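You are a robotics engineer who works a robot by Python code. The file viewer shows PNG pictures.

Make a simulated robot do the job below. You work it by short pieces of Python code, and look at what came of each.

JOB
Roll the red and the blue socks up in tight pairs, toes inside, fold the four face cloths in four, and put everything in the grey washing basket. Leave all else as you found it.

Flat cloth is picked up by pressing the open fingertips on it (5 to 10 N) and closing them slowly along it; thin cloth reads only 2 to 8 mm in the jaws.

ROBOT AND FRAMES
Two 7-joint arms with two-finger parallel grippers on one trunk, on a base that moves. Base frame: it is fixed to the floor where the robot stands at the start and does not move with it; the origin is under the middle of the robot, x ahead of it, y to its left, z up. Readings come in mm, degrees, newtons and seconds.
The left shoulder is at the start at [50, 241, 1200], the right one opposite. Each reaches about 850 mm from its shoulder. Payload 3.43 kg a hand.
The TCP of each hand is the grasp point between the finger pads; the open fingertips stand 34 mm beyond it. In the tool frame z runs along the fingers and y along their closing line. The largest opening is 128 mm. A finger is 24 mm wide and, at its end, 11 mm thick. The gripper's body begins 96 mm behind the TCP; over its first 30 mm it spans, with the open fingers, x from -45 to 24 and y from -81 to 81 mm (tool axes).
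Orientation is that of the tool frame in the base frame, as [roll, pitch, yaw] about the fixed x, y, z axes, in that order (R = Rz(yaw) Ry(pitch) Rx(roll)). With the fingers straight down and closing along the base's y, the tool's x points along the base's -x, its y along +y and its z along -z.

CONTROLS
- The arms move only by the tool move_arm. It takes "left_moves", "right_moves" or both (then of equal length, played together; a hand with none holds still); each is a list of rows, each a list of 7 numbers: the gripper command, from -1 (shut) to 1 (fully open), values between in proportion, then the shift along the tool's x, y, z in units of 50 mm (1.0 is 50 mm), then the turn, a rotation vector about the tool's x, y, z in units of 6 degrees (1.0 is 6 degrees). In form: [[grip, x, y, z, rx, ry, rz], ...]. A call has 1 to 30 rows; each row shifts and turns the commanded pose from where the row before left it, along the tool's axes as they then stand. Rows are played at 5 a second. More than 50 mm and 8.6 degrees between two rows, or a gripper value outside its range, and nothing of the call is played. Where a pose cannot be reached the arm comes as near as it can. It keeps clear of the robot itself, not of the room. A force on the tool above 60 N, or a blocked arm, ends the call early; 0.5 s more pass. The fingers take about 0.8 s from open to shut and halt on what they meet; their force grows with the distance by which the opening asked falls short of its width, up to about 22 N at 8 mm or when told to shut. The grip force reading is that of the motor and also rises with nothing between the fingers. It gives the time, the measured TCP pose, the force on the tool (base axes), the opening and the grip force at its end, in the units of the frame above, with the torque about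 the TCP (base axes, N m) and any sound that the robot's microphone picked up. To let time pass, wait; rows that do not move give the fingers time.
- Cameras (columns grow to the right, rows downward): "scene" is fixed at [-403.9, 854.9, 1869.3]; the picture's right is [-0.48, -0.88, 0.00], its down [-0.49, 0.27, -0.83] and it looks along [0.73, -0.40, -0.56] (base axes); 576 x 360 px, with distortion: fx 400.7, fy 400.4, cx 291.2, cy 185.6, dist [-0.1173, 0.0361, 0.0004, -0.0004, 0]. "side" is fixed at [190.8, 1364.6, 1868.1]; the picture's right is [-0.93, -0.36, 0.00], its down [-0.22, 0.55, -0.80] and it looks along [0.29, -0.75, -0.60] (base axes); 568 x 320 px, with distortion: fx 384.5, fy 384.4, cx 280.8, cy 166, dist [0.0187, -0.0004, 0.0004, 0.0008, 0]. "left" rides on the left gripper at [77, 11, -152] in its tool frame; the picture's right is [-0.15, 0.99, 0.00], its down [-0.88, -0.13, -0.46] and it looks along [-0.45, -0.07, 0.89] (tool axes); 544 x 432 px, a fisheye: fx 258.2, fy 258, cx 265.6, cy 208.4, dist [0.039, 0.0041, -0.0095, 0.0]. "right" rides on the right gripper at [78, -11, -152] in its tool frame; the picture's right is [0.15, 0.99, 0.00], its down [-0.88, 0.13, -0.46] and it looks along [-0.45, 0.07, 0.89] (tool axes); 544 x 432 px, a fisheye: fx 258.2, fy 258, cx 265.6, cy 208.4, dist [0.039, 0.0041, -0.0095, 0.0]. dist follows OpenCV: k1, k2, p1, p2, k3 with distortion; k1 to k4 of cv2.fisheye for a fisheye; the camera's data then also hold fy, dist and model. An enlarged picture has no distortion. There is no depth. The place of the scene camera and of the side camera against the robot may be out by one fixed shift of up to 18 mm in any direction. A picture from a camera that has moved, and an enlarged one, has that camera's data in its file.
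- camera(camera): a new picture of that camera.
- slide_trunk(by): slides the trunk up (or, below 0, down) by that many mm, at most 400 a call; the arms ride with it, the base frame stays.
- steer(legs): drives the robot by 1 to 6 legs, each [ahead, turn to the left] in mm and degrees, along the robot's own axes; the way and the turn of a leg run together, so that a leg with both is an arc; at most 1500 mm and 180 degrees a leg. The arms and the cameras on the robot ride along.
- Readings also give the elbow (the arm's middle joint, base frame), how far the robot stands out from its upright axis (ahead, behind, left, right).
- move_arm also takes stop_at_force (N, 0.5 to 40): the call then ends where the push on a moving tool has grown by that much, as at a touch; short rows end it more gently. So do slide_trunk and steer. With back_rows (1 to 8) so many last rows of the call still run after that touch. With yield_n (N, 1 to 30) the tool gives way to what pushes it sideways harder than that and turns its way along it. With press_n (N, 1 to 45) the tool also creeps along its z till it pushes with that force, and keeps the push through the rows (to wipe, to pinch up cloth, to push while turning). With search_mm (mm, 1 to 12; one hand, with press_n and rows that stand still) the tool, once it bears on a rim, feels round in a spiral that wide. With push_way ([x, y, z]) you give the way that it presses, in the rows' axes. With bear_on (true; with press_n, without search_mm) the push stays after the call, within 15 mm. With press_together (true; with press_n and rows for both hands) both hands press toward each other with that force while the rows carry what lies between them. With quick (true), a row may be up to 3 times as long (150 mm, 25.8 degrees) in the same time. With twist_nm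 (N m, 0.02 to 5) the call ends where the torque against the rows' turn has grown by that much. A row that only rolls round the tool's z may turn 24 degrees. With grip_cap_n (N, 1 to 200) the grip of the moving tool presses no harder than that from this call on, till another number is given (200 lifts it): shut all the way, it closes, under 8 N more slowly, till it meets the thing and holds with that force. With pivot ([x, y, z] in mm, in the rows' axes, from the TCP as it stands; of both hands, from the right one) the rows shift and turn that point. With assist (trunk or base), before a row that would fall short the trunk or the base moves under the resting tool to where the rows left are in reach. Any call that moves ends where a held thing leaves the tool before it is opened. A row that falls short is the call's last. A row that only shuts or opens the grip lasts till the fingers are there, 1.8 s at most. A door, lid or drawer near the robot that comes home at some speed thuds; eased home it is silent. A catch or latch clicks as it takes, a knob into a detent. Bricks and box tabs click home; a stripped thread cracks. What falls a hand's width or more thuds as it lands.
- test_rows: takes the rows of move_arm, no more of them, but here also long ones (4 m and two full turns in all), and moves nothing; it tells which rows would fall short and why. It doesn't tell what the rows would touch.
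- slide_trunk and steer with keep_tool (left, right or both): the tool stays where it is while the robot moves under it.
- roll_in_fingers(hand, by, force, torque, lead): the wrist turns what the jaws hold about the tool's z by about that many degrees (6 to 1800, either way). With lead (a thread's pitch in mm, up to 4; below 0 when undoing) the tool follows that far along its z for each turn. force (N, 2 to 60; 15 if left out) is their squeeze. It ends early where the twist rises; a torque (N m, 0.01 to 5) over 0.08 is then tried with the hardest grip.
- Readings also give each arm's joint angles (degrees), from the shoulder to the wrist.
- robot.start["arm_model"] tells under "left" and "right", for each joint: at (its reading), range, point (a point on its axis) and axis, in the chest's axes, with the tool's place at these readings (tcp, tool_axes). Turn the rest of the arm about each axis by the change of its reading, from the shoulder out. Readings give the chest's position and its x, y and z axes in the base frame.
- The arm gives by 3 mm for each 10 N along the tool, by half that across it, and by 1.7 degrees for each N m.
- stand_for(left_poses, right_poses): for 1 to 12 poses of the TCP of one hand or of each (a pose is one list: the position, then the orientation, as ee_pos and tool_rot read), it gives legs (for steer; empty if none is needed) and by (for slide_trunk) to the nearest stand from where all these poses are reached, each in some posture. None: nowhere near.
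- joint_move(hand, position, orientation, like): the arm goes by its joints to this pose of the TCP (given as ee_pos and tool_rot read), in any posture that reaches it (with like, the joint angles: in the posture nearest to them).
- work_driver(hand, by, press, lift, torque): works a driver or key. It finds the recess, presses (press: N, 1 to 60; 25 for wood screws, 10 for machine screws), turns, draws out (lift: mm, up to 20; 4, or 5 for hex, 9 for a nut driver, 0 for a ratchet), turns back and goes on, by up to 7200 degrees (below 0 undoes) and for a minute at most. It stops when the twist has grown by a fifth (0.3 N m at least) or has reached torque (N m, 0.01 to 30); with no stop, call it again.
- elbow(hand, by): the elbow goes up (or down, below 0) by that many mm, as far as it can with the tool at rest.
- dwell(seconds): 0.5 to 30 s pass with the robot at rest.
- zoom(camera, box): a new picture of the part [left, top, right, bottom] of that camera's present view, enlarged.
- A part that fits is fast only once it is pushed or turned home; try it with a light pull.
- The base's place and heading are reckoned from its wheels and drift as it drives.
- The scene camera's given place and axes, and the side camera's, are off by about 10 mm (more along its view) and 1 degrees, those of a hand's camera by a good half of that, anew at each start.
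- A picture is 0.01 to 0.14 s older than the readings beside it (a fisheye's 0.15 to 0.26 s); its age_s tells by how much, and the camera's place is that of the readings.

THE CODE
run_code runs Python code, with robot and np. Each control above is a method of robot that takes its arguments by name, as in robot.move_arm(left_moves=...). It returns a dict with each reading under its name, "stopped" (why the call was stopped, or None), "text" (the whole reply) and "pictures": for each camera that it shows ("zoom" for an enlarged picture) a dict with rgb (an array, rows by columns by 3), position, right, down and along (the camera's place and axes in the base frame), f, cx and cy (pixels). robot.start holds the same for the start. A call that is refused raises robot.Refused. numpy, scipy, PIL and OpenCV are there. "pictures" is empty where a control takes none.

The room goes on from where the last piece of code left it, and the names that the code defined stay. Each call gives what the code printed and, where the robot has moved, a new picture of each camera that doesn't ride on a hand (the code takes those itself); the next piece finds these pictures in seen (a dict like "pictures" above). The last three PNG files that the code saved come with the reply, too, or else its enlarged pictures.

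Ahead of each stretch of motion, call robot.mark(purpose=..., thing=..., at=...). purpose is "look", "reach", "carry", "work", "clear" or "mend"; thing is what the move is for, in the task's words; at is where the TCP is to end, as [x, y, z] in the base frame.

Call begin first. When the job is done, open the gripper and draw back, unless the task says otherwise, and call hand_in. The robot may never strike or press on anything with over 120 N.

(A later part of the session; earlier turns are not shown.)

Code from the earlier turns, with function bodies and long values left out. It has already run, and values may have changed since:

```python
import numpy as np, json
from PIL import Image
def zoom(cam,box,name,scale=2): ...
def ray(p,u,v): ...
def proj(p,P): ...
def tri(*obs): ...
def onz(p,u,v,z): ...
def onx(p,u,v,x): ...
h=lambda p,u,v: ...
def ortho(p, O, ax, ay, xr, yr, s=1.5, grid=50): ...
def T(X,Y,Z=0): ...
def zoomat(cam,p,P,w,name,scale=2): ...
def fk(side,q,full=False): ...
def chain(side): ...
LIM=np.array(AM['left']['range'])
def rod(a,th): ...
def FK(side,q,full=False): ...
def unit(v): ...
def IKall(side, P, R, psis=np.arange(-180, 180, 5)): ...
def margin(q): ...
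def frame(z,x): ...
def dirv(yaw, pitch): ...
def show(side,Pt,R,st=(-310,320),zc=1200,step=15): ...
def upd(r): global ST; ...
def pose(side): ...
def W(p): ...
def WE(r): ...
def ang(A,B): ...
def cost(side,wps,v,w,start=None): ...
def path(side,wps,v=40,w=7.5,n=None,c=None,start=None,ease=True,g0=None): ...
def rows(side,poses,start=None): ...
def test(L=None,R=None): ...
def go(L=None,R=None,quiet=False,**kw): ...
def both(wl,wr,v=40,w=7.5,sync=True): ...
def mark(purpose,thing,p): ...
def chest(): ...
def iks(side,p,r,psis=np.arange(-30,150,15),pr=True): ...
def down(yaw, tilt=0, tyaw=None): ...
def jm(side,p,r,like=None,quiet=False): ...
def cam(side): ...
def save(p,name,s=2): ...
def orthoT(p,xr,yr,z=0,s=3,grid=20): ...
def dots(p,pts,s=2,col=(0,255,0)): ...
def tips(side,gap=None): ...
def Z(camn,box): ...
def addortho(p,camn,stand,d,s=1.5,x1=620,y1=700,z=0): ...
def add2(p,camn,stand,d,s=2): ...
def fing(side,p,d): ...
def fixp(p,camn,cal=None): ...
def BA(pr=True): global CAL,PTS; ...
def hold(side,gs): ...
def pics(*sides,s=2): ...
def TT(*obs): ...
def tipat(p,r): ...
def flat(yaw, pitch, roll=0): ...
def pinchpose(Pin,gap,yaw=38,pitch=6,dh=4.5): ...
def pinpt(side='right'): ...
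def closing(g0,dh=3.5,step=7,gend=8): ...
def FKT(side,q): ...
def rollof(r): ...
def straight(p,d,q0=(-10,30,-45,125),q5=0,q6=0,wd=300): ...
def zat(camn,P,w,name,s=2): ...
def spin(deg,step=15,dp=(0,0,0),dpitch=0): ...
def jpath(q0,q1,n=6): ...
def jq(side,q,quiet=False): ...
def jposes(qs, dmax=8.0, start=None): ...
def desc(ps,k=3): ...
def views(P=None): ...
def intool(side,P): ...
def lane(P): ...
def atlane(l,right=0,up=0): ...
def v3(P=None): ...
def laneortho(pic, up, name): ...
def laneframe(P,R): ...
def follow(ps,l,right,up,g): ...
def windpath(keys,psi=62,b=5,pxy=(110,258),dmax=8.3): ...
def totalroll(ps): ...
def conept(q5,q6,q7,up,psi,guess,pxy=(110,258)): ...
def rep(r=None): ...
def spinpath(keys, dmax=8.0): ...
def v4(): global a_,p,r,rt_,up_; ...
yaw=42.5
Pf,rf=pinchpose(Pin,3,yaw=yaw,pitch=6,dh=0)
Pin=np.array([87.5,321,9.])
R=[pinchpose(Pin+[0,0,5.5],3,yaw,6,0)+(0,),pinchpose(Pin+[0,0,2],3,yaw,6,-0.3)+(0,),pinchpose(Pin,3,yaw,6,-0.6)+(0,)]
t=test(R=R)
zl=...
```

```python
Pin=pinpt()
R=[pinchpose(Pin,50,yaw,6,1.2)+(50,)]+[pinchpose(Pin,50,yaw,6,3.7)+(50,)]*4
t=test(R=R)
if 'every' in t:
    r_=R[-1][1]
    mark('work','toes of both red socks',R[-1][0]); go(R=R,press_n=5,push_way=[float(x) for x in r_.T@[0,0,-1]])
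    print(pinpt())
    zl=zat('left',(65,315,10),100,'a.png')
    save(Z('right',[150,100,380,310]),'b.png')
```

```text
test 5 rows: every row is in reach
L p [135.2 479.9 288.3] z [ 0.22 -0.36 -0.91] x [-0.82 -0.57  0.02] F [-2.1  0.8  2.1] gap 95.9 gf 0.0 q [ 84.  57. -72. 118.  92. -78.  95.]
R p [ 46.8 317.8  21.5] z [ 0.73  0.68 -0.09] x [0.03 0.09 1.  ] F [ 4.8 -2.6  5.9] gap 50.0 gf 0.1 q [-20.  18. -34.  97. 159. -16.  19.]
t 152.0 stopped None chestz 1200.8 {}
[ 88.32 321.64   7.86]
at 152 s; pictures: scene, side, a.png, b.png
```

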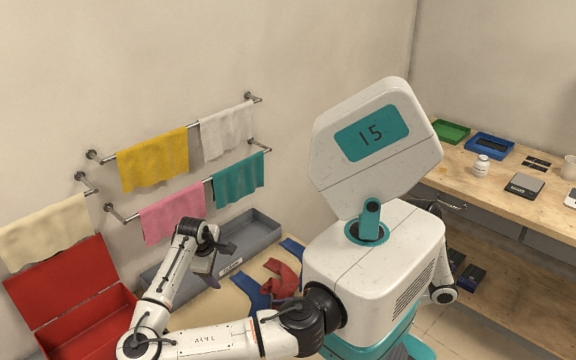

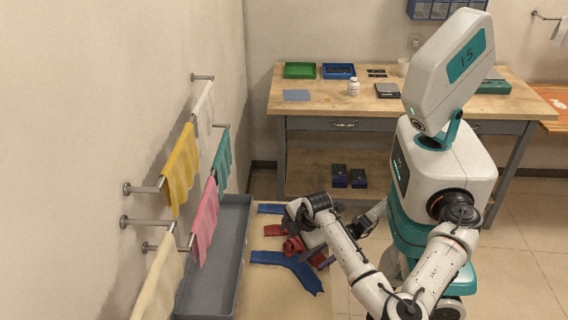

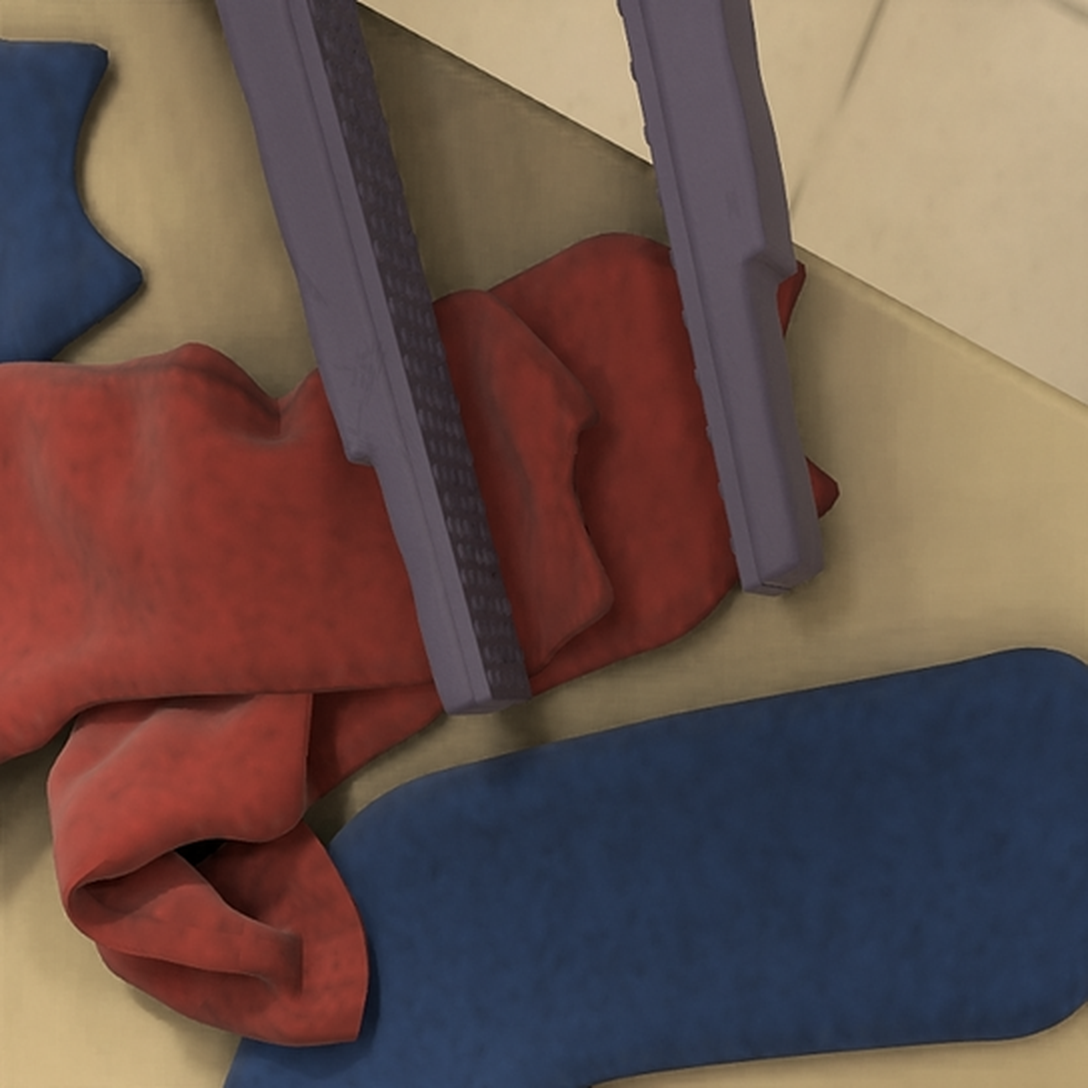

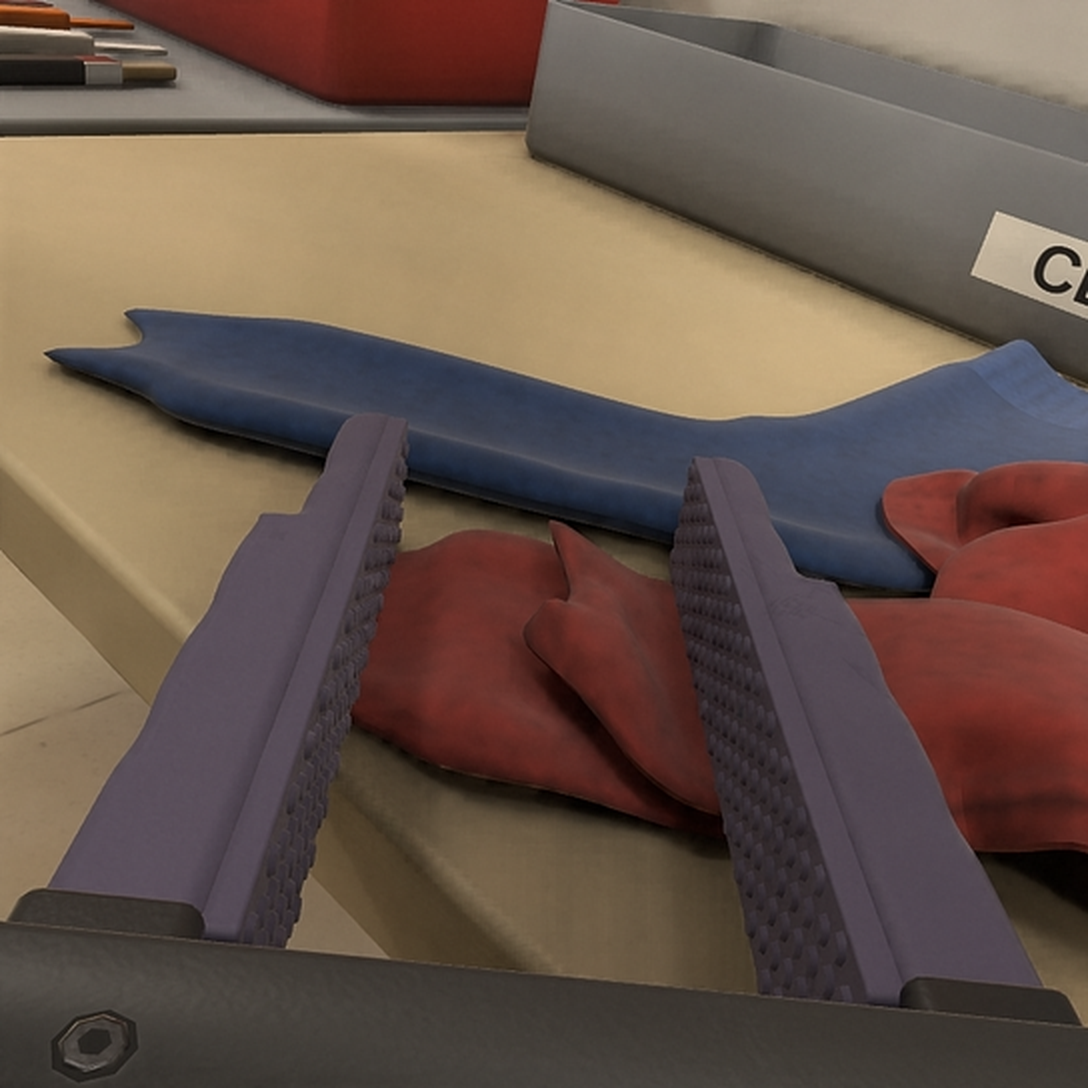

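```python
R=closing(50)
t=test(R=R)
if 'every' in t:
    r_=R[0][1]
    mark('work','toes of both red socks',R[-1][0]); go(R=R,press_n=4,push_way=[float(x) for x in r_.T@[0,0,-1]])
    print(pinpt())
    zl=zat('left',(70,305,10),100,'a.png')
    save(Z('right',[170,100,380,310]),'b.png')
```

```text
test 9 rows: every row is in reach
L p [135.1 480.1 288.6] z [ 0.22 -0.36 -0.91] x [-0.82 -0.57  0.02] F [-2.   1.2  2.3] gap 95.9 gf 0.2 q [ 84.  57. -72. 118.  92. -78.  95.]
R p [ 59.3 305.1  22.4] z [ 0.73  0.68 -0.09] x [-0.07  0.2   0.98] F [1.8 0.5 4.7] gap 7.5 gf 5.4 q [-19.  19. -32.  97. 156. -16.  17.]
t 154.0 stopped None chestz 1200.9 {}
[ 87.39 323.22   8.42]
at 154 s; pictures: scene, side, a.png, b.png
```

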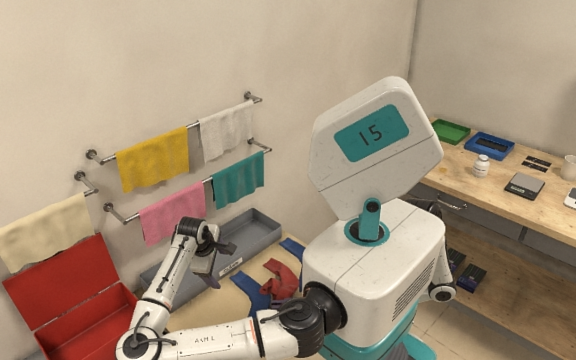

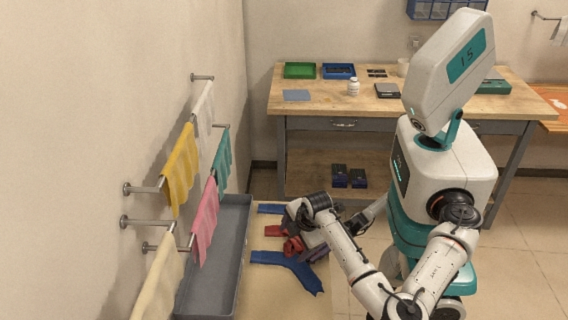

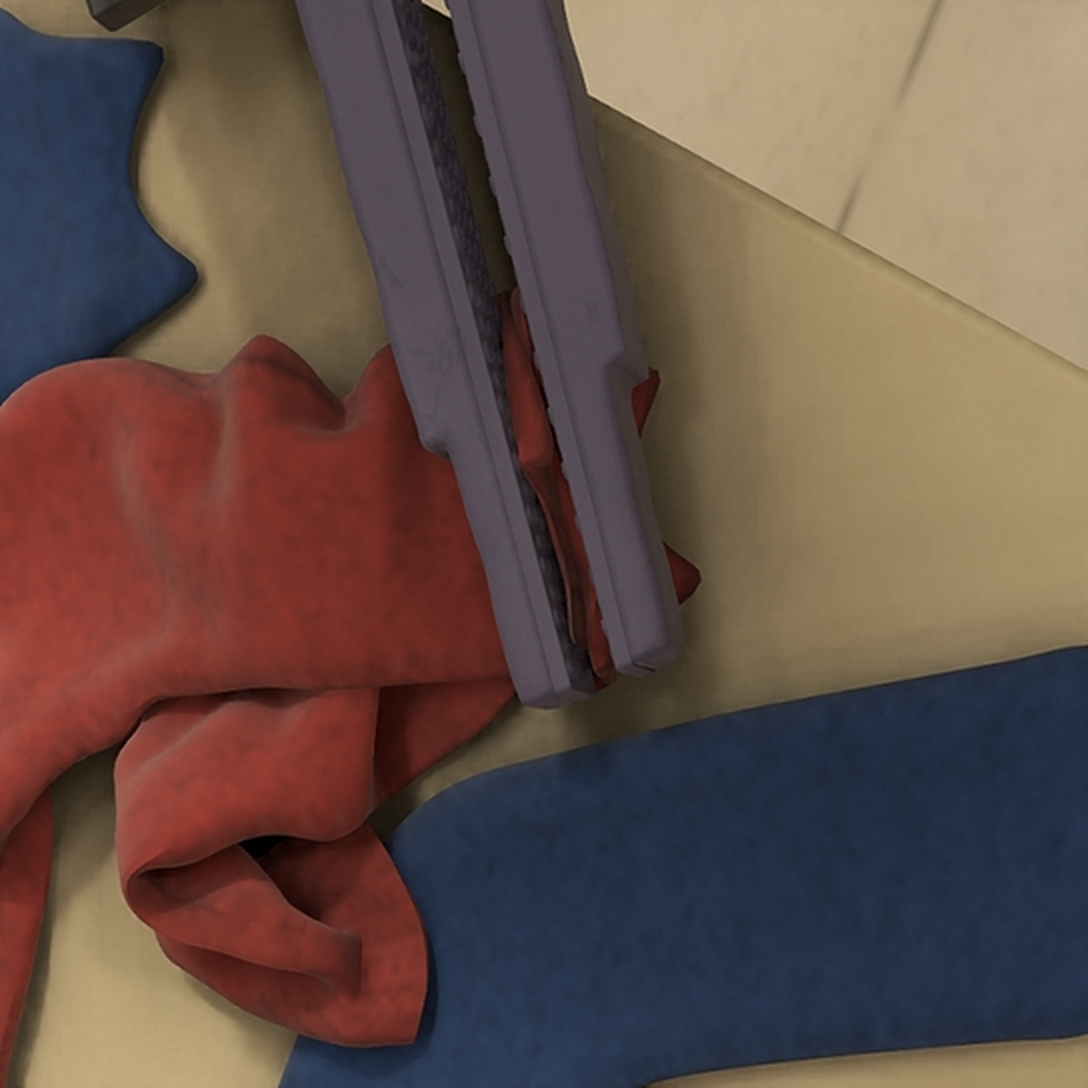

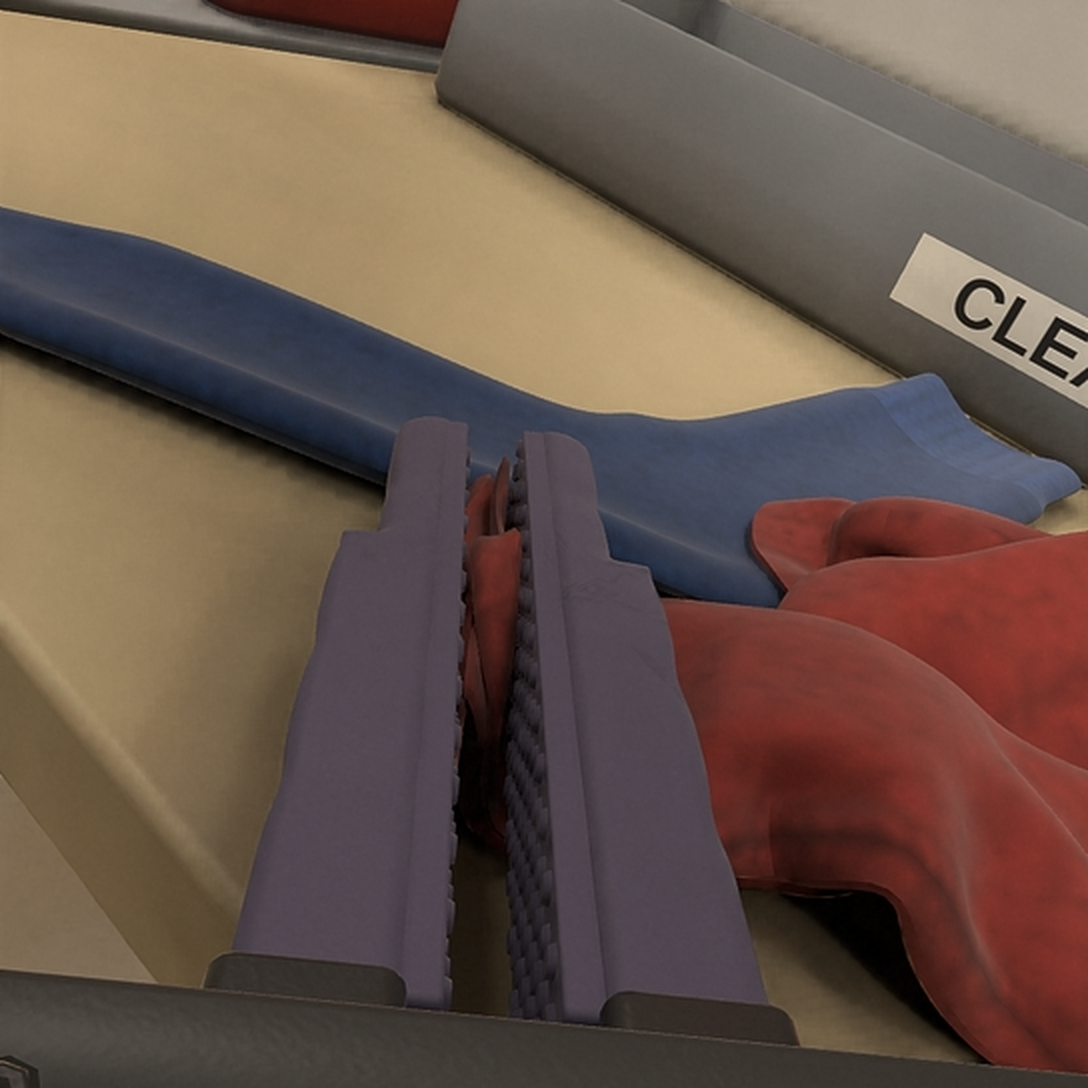

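```python
go(R=hold('right',[0,0]))
save(Z('right',[170,100,380,310]),'b.png')
```

```text
L p [135.1 480.1 288.6] z [ 0.22 -0.36 -0.91] x [-0.82 -0.57  0.02] F [-1.9  1.1  2.1] gap 95.9 gf 0.1 q [ 84.  57. -72. 118.  92. -78.  95.]
R p [ 59.3 305.1  22.4] z [ 0.73  0.68 -0.09] x [-0.07  0.2   0.98] F [1.7 0.3 4.5] gap 7.5 gf 5.6 q [-19.  19. -32.  97. 156. -16.  17.]
t 154.9 stopped None chestz 1200.8 {}
at 155 s; pictures: scene, side, b.png
```

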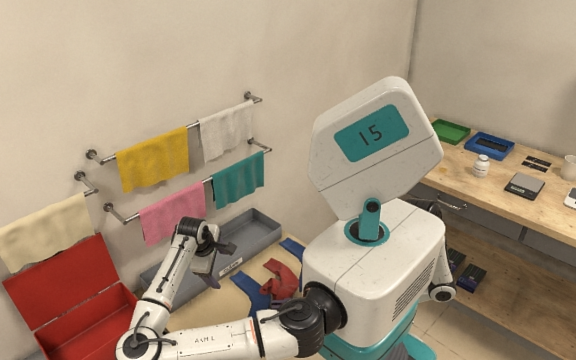

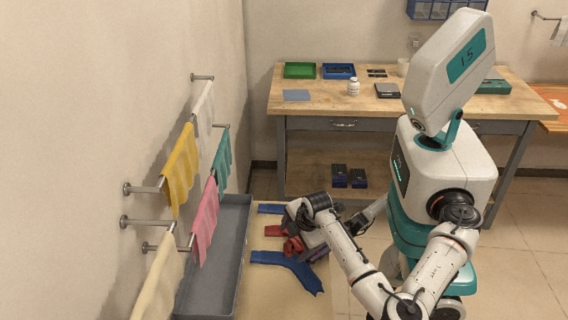

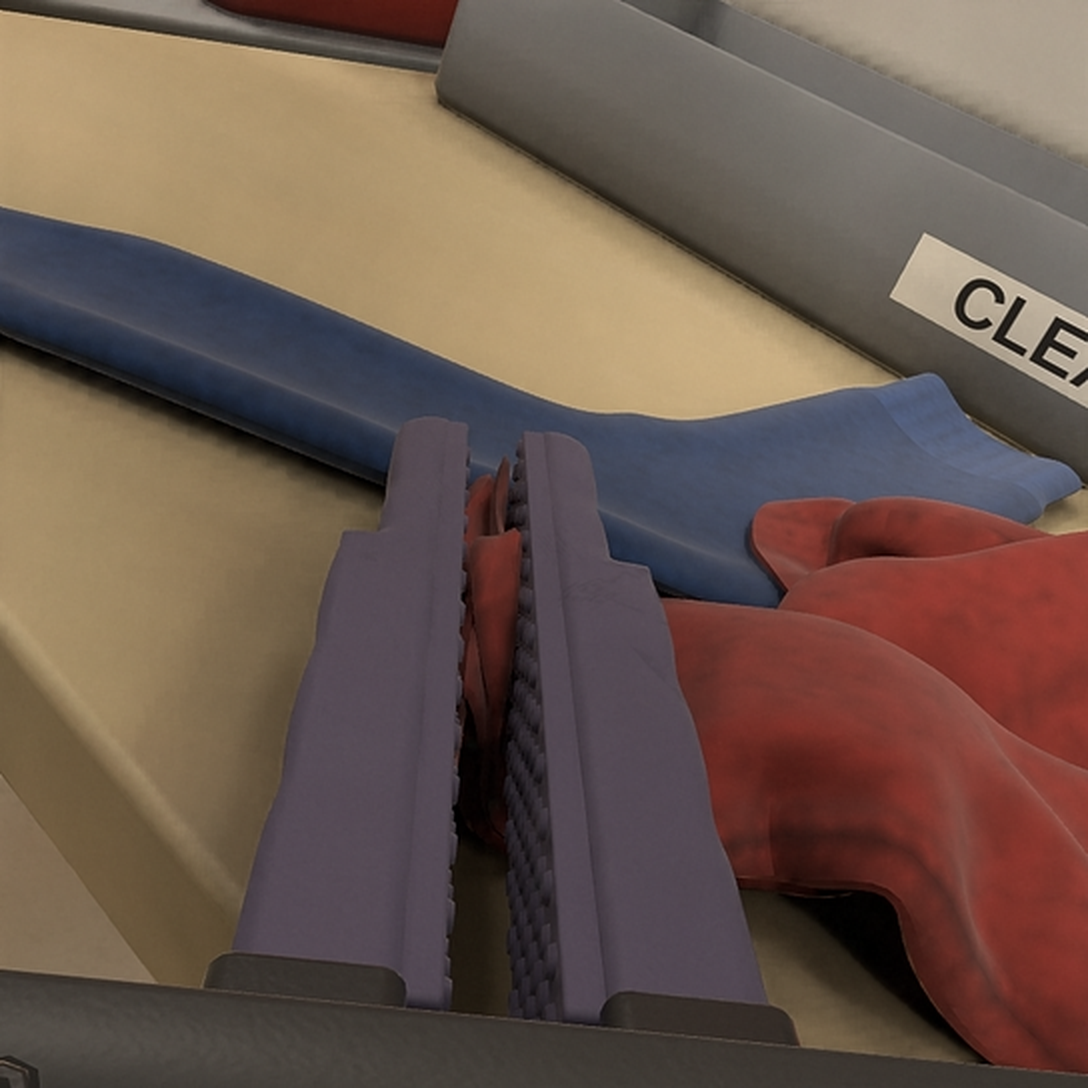

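```python
p,r=pose('right')
R=[(p+[0,0,3],r,0),(p+[0,0,7],r,0),(p+[1,-1,13],r,0)]
mark('carry','pair of red socks',R[-1][0]); rr=go(R=R,grip_cap_n=200)
print(rr['text'][:1500])
zl=zat('left',(70,305,10),100,'a.png')
save(Z('right',[170,100,380,310]),'b.png')
```

```text
L p [135.6 480.  288.4] z [ 0.22 -0.36 -0.91] x [-0.82 -0.57  0.02] F [-1.7  0.8  1.8] gap 95.9 gf 0.0 q [ 84.  57. -72. 118.  92. -78.  95.]
R p [ 60.3 302.1  29.7] z [ 0.73  0.68 -0.1 ] x [-0.06  0.21  0.98] F [ 2.9 -1.7 -4.8] gap 7.5 gf 4.5 q [-20.  19. -32. 100. 150. -14.  22.]
t 155.8 stopped None chestz 1201.1 {}
time_s: 155.8
left_ee_pos: [424.4, 644.5, 1043.4]
left_tool_rot: [-155.1, -1.3, -127.6]
left_ft_force: [-1.9, 0.2, 1.8]
left_torque: [0.03, -0.46, 0.47]
left_finger_gap: 95.9
left_gripper_force: 0.0
left_joint angles: [84.3, 57.1, -72.1, 117.9, 92.4, -78.1, 95.3]
left_elbow: [120.0, 892.0, 1189.0]
right_ee_pos: [407.1, 452.1, 784.7]
right_tool_rot: [118.3, -77.3, 123.0]
right_ft_force: [3.3, -0.7, -4.8]
right_torque: [0.79, 0.0, 0.4]
right_finger_gap: 7.5
right_gripper_force: 4.5
right_joint angles: [-19.9, 19.2, -31.6, 99.7, 149.8, -13.6, 22.5]
right_elbow: [121.0, 25.0, 917.0]
right joints allow a turn about the tool's z of: [160.0, -80.0]
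trunk travel left (down, up): [-372.0, 29.0]
robot x, y, heading: [49.0, 351.6, 18.2]
stands out: [490.0, 280.0, 560.0, 400.0]
chest position: [50.4, 352.1, 1201.1]
chest axes: [[0.9504, 0.3111, 0.0], [-0.3111, 0.9504, 0.0], [0.0, 0.0, 1.0]]
at 156 s; pictures: scene, side, a.png, b.png
```

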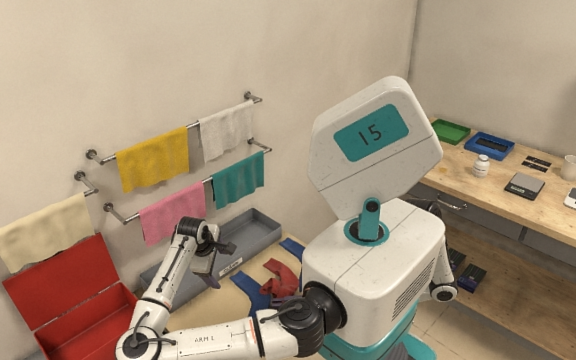

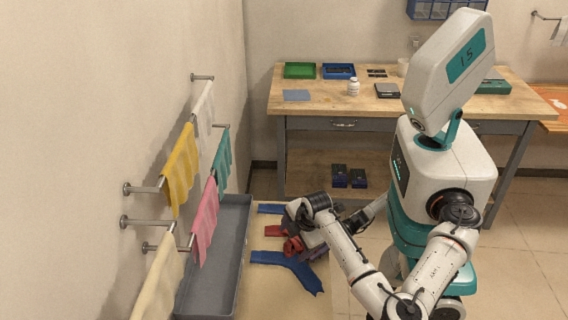

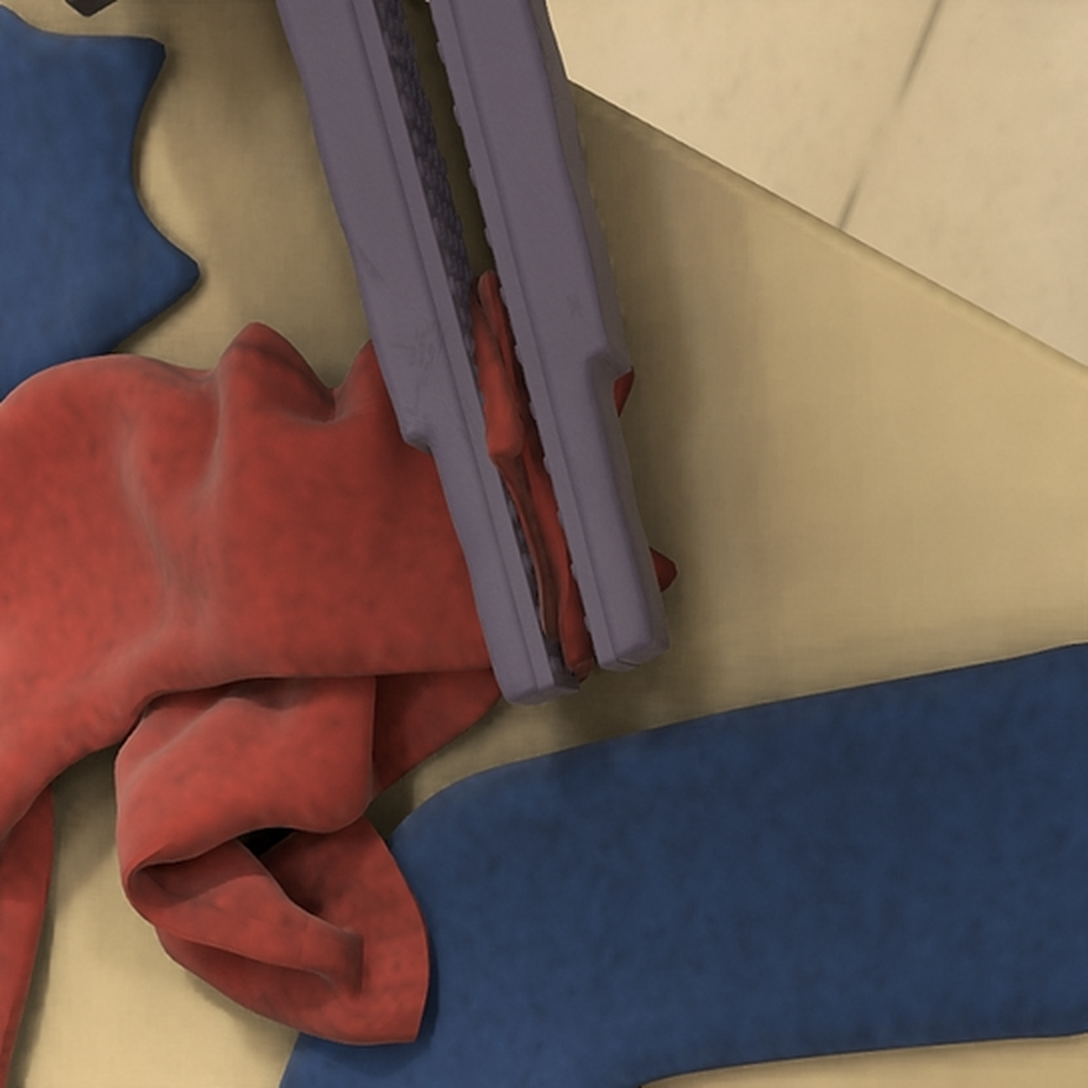

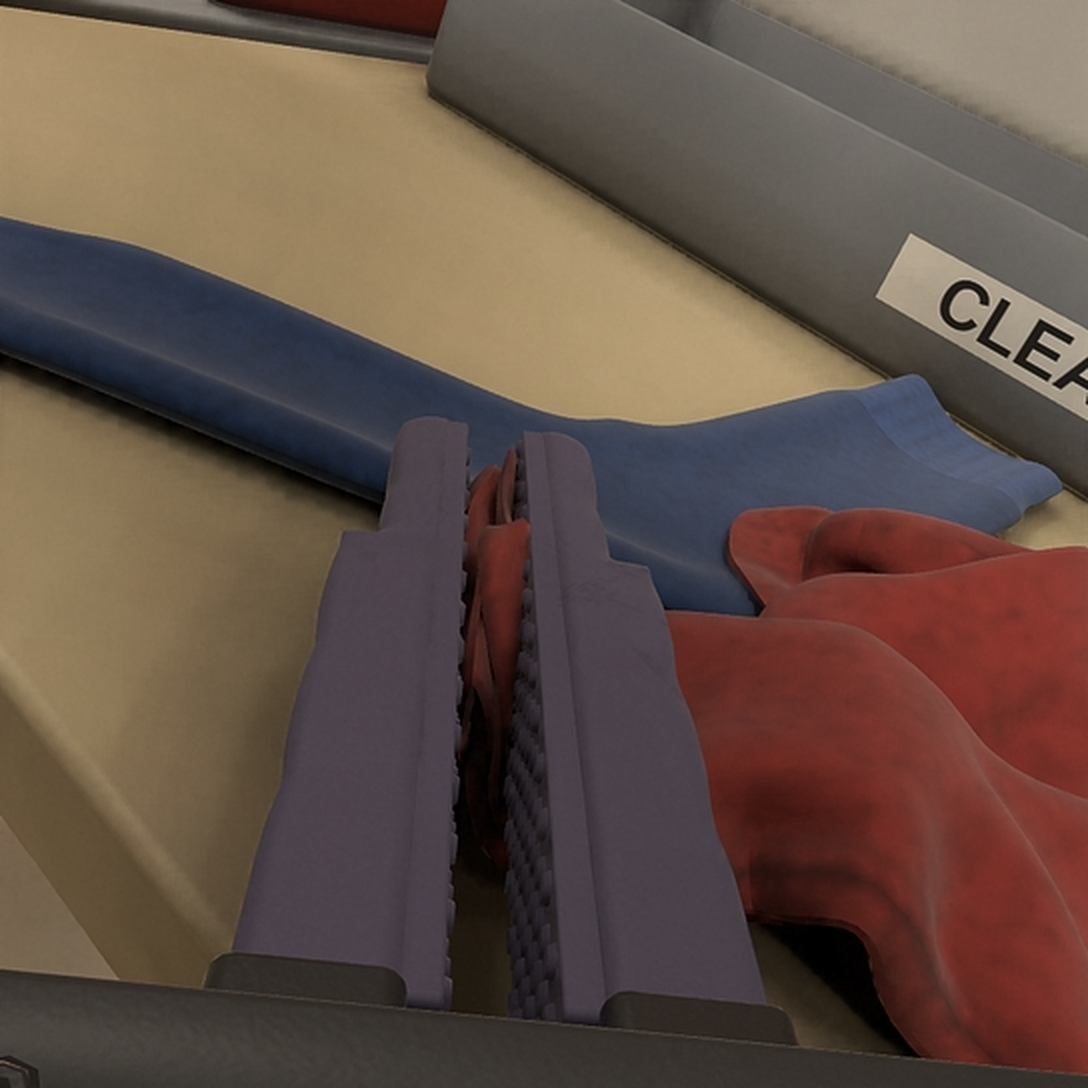

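```python
p,r=pose('right')
R=[(p+[0,0,3],r,4),(p+[0,0,6],r,4),(p+[1,-1,10],r,0),(p+[2,-2,15],r,0),(p+[3,-3,20],r,0)]
mark('carry','pair of red socks',R[-1][0]); rr=go(R=R)
zl=zat('left',(70,305,30),100,'a.png')
save(Z('right',[170,100,380,310]),'b.png')
```

```text
L p [135.6 480.1 288.3] z [ 0.22 -0.36 -0.91] x [-0.82 -0.57  0.02] F [-1.7  0.9  1.6] gap 95.9 gf 0.1 q [ 84.  57. -72. 118.  92. -78.  95.]
R p [ 63.9 299.1  50. ] z [ 0.73  0.68 -0.1 ] x [-0.06  0.21  0.98] F [ 2.6 -2.1 -3.4] gap 6.5 gf 15.9 q [-20.  20. -31. 104. 139. -11.  34.]
t 157.2 stopped None chestz 1200.9 {}
at 157 s; pictures: scene, side, a.png, b.png
```

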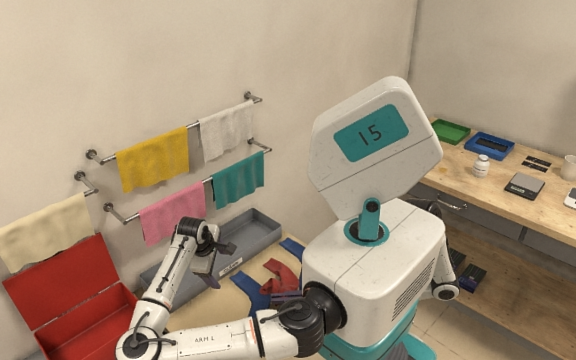

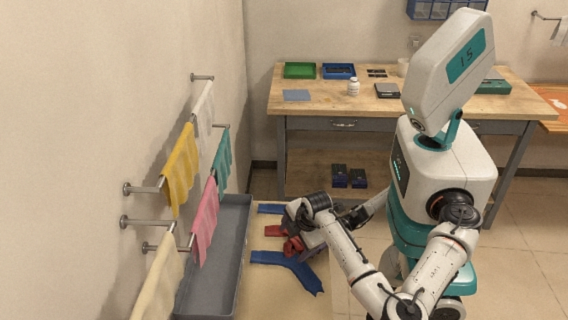

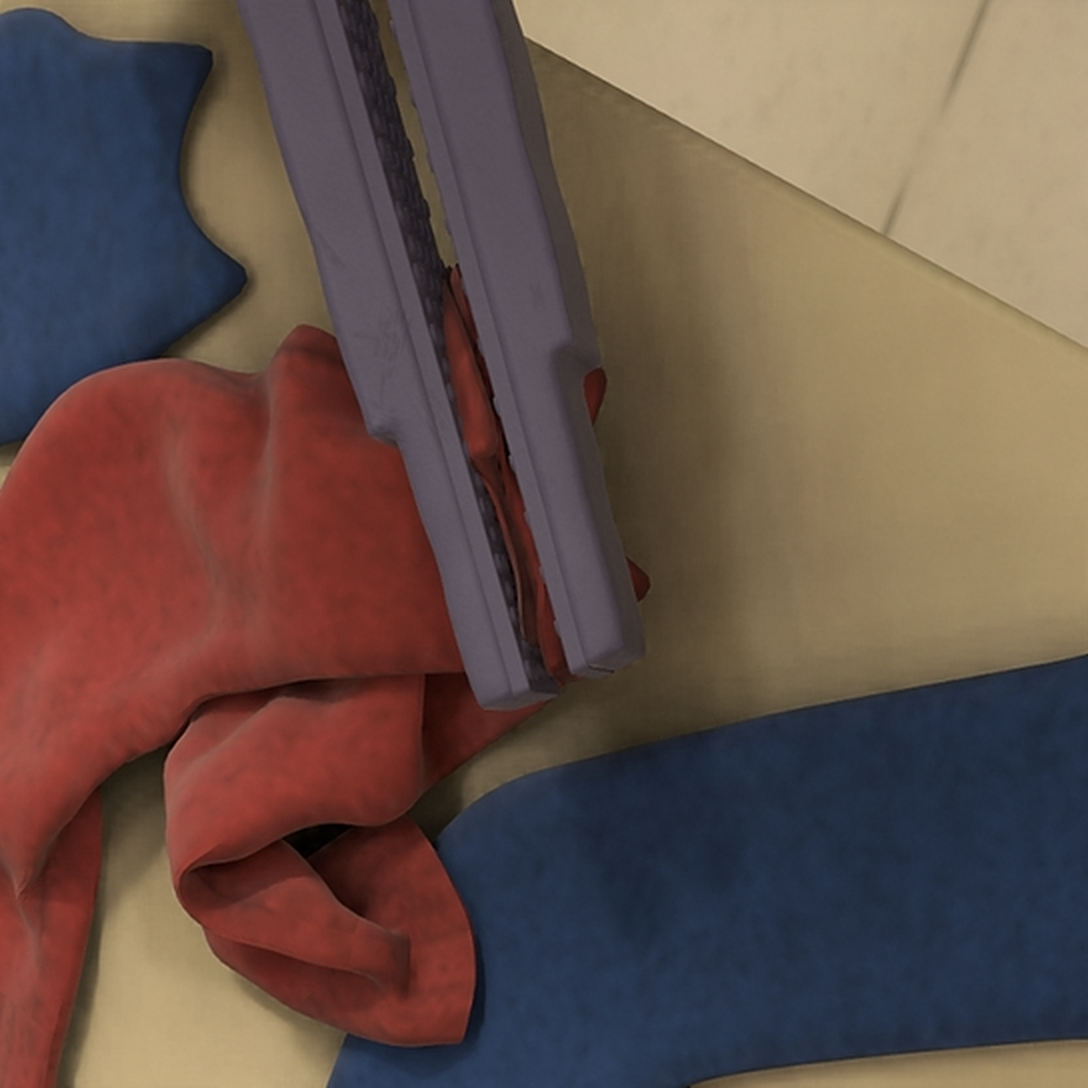

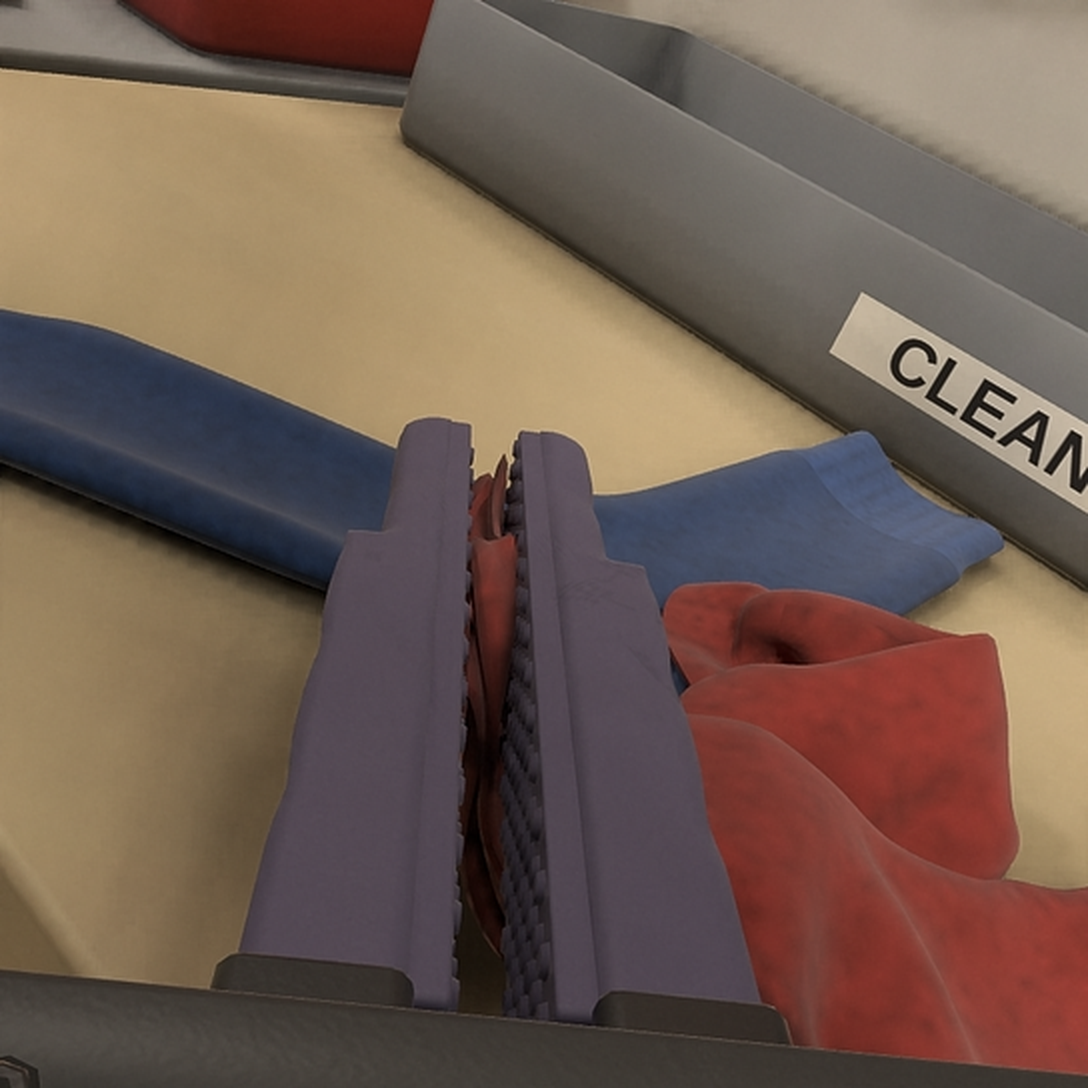

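```python
print(LIM)
R=path('right',[((92,262,150),flat(44,0,8),0),((112,257,330),flat(44,-10,5),0)],v=30)
t=test(R=R)
if 'every' in t:
    mark('carry','pair of red socks',R[-1][0]); go(R=R)
    v4()
```

```text
[[ -66.  170.]
 [ -23.  147.]
 [-147.  147.]
 [   2.  144.]
 [-164.  164.]
 [-115.  115.]
 [-172.  172.]]
test 11 rows: every row is in reach
L p [135.6 479.9 288.2] z [ 0.22 -0.36 -0.91] x [-0.82 -0.57  0.02] F [-1.9  0.9  1.7] gap 95.9 gf 0.1 q [ 84.  57. -72. 118.  92. -78.  95.]
R p [111.4 256.4 329.2] z [0.71 0.68 0.17] x [-0.19 -0.06  0.98] F [ 4.4 -2.4 -5.3] gap 6.5 gf 16.5 q [  5.  48. -37. 138. 143.  14.  70.]
t 159.8 stopped None chestz 1201.3 {}
roll 5.0313555415053
at 161 s; pictures: scene, side, a.png, b.png, c.png
```

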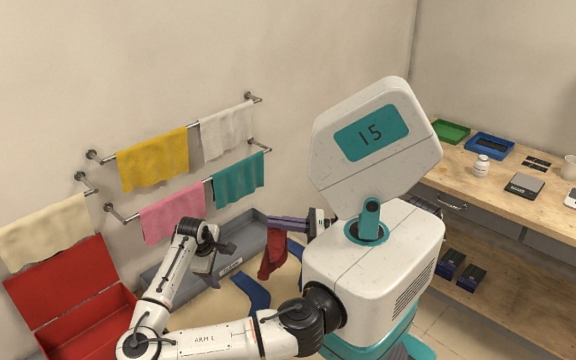

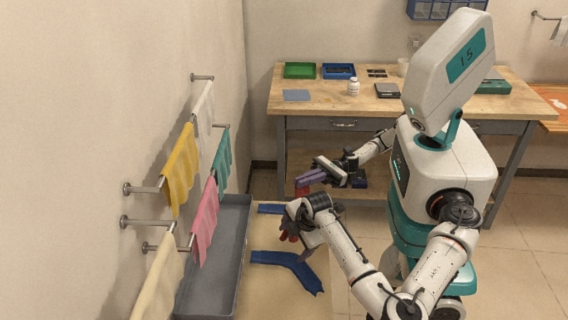

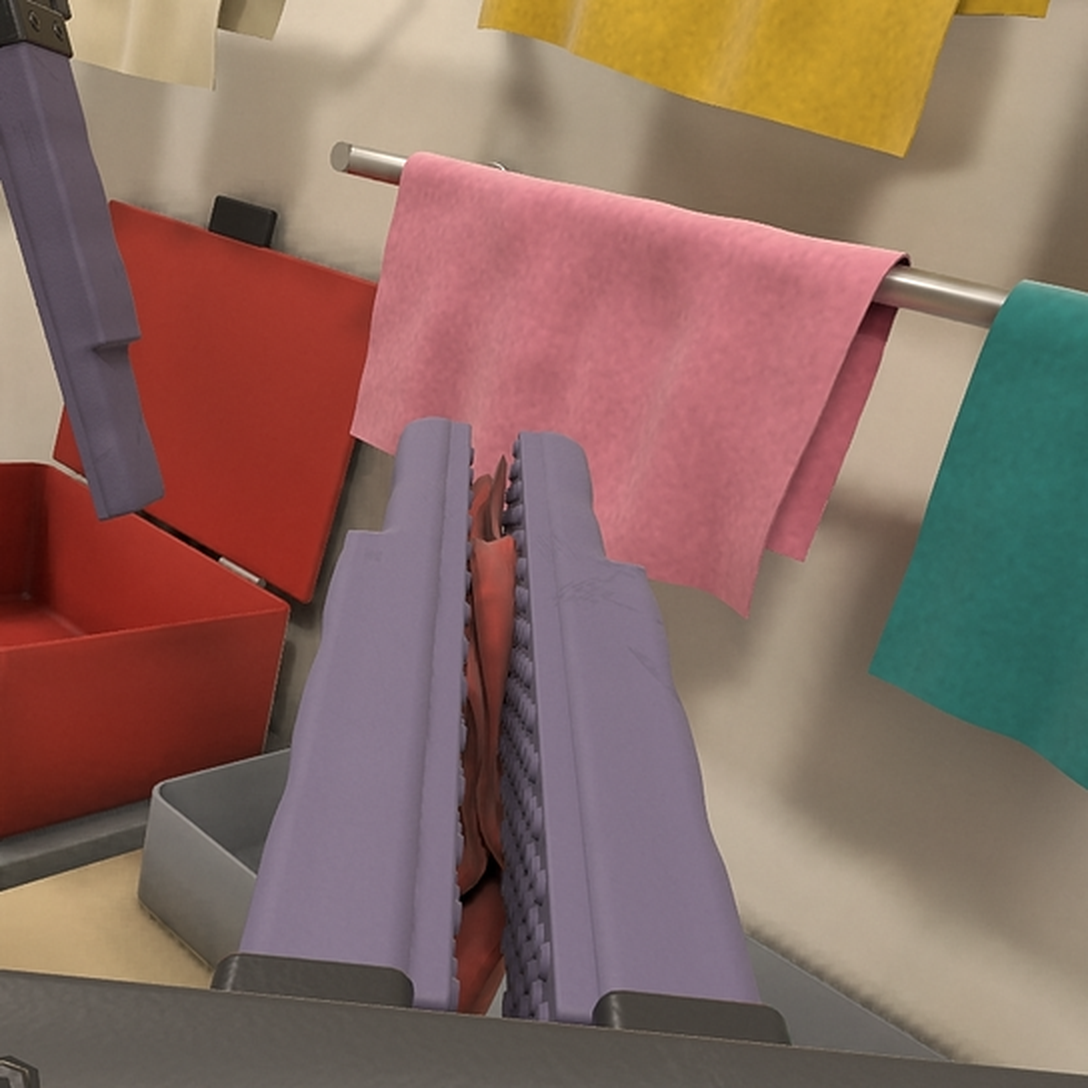

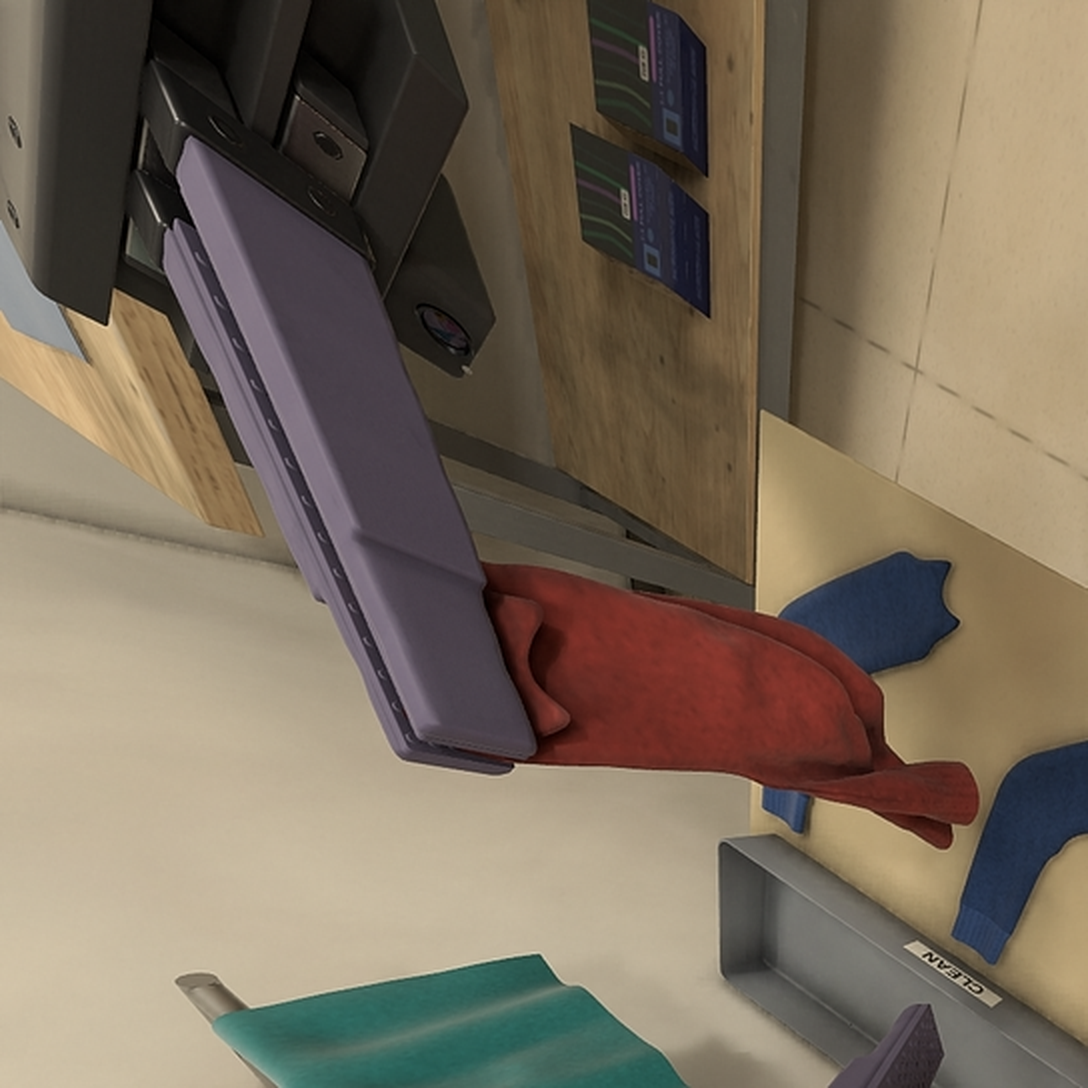

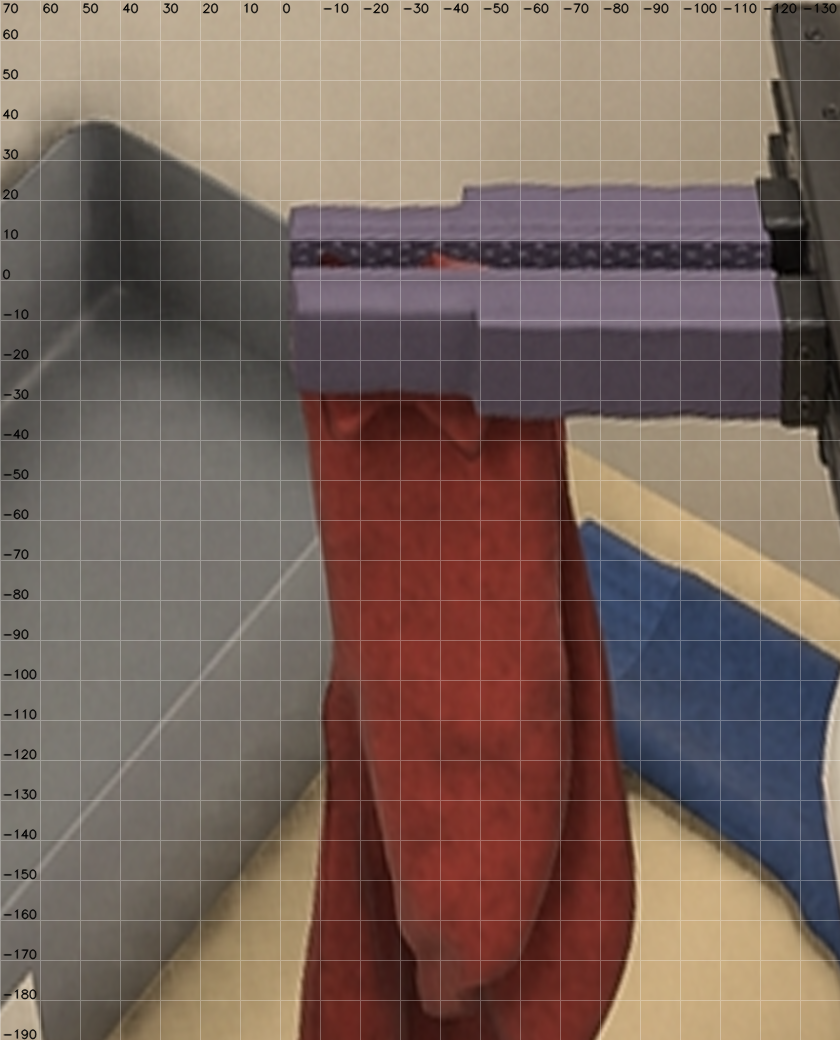

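```python
zat('scene',(112,257,190),130,'a.png'); zat('left',(112,257,170),130,'b.png'); zat('side',(112,257,150),130,'c.png');
```

```text
at 163 s; pictures: a.png, b.png, c.png
```

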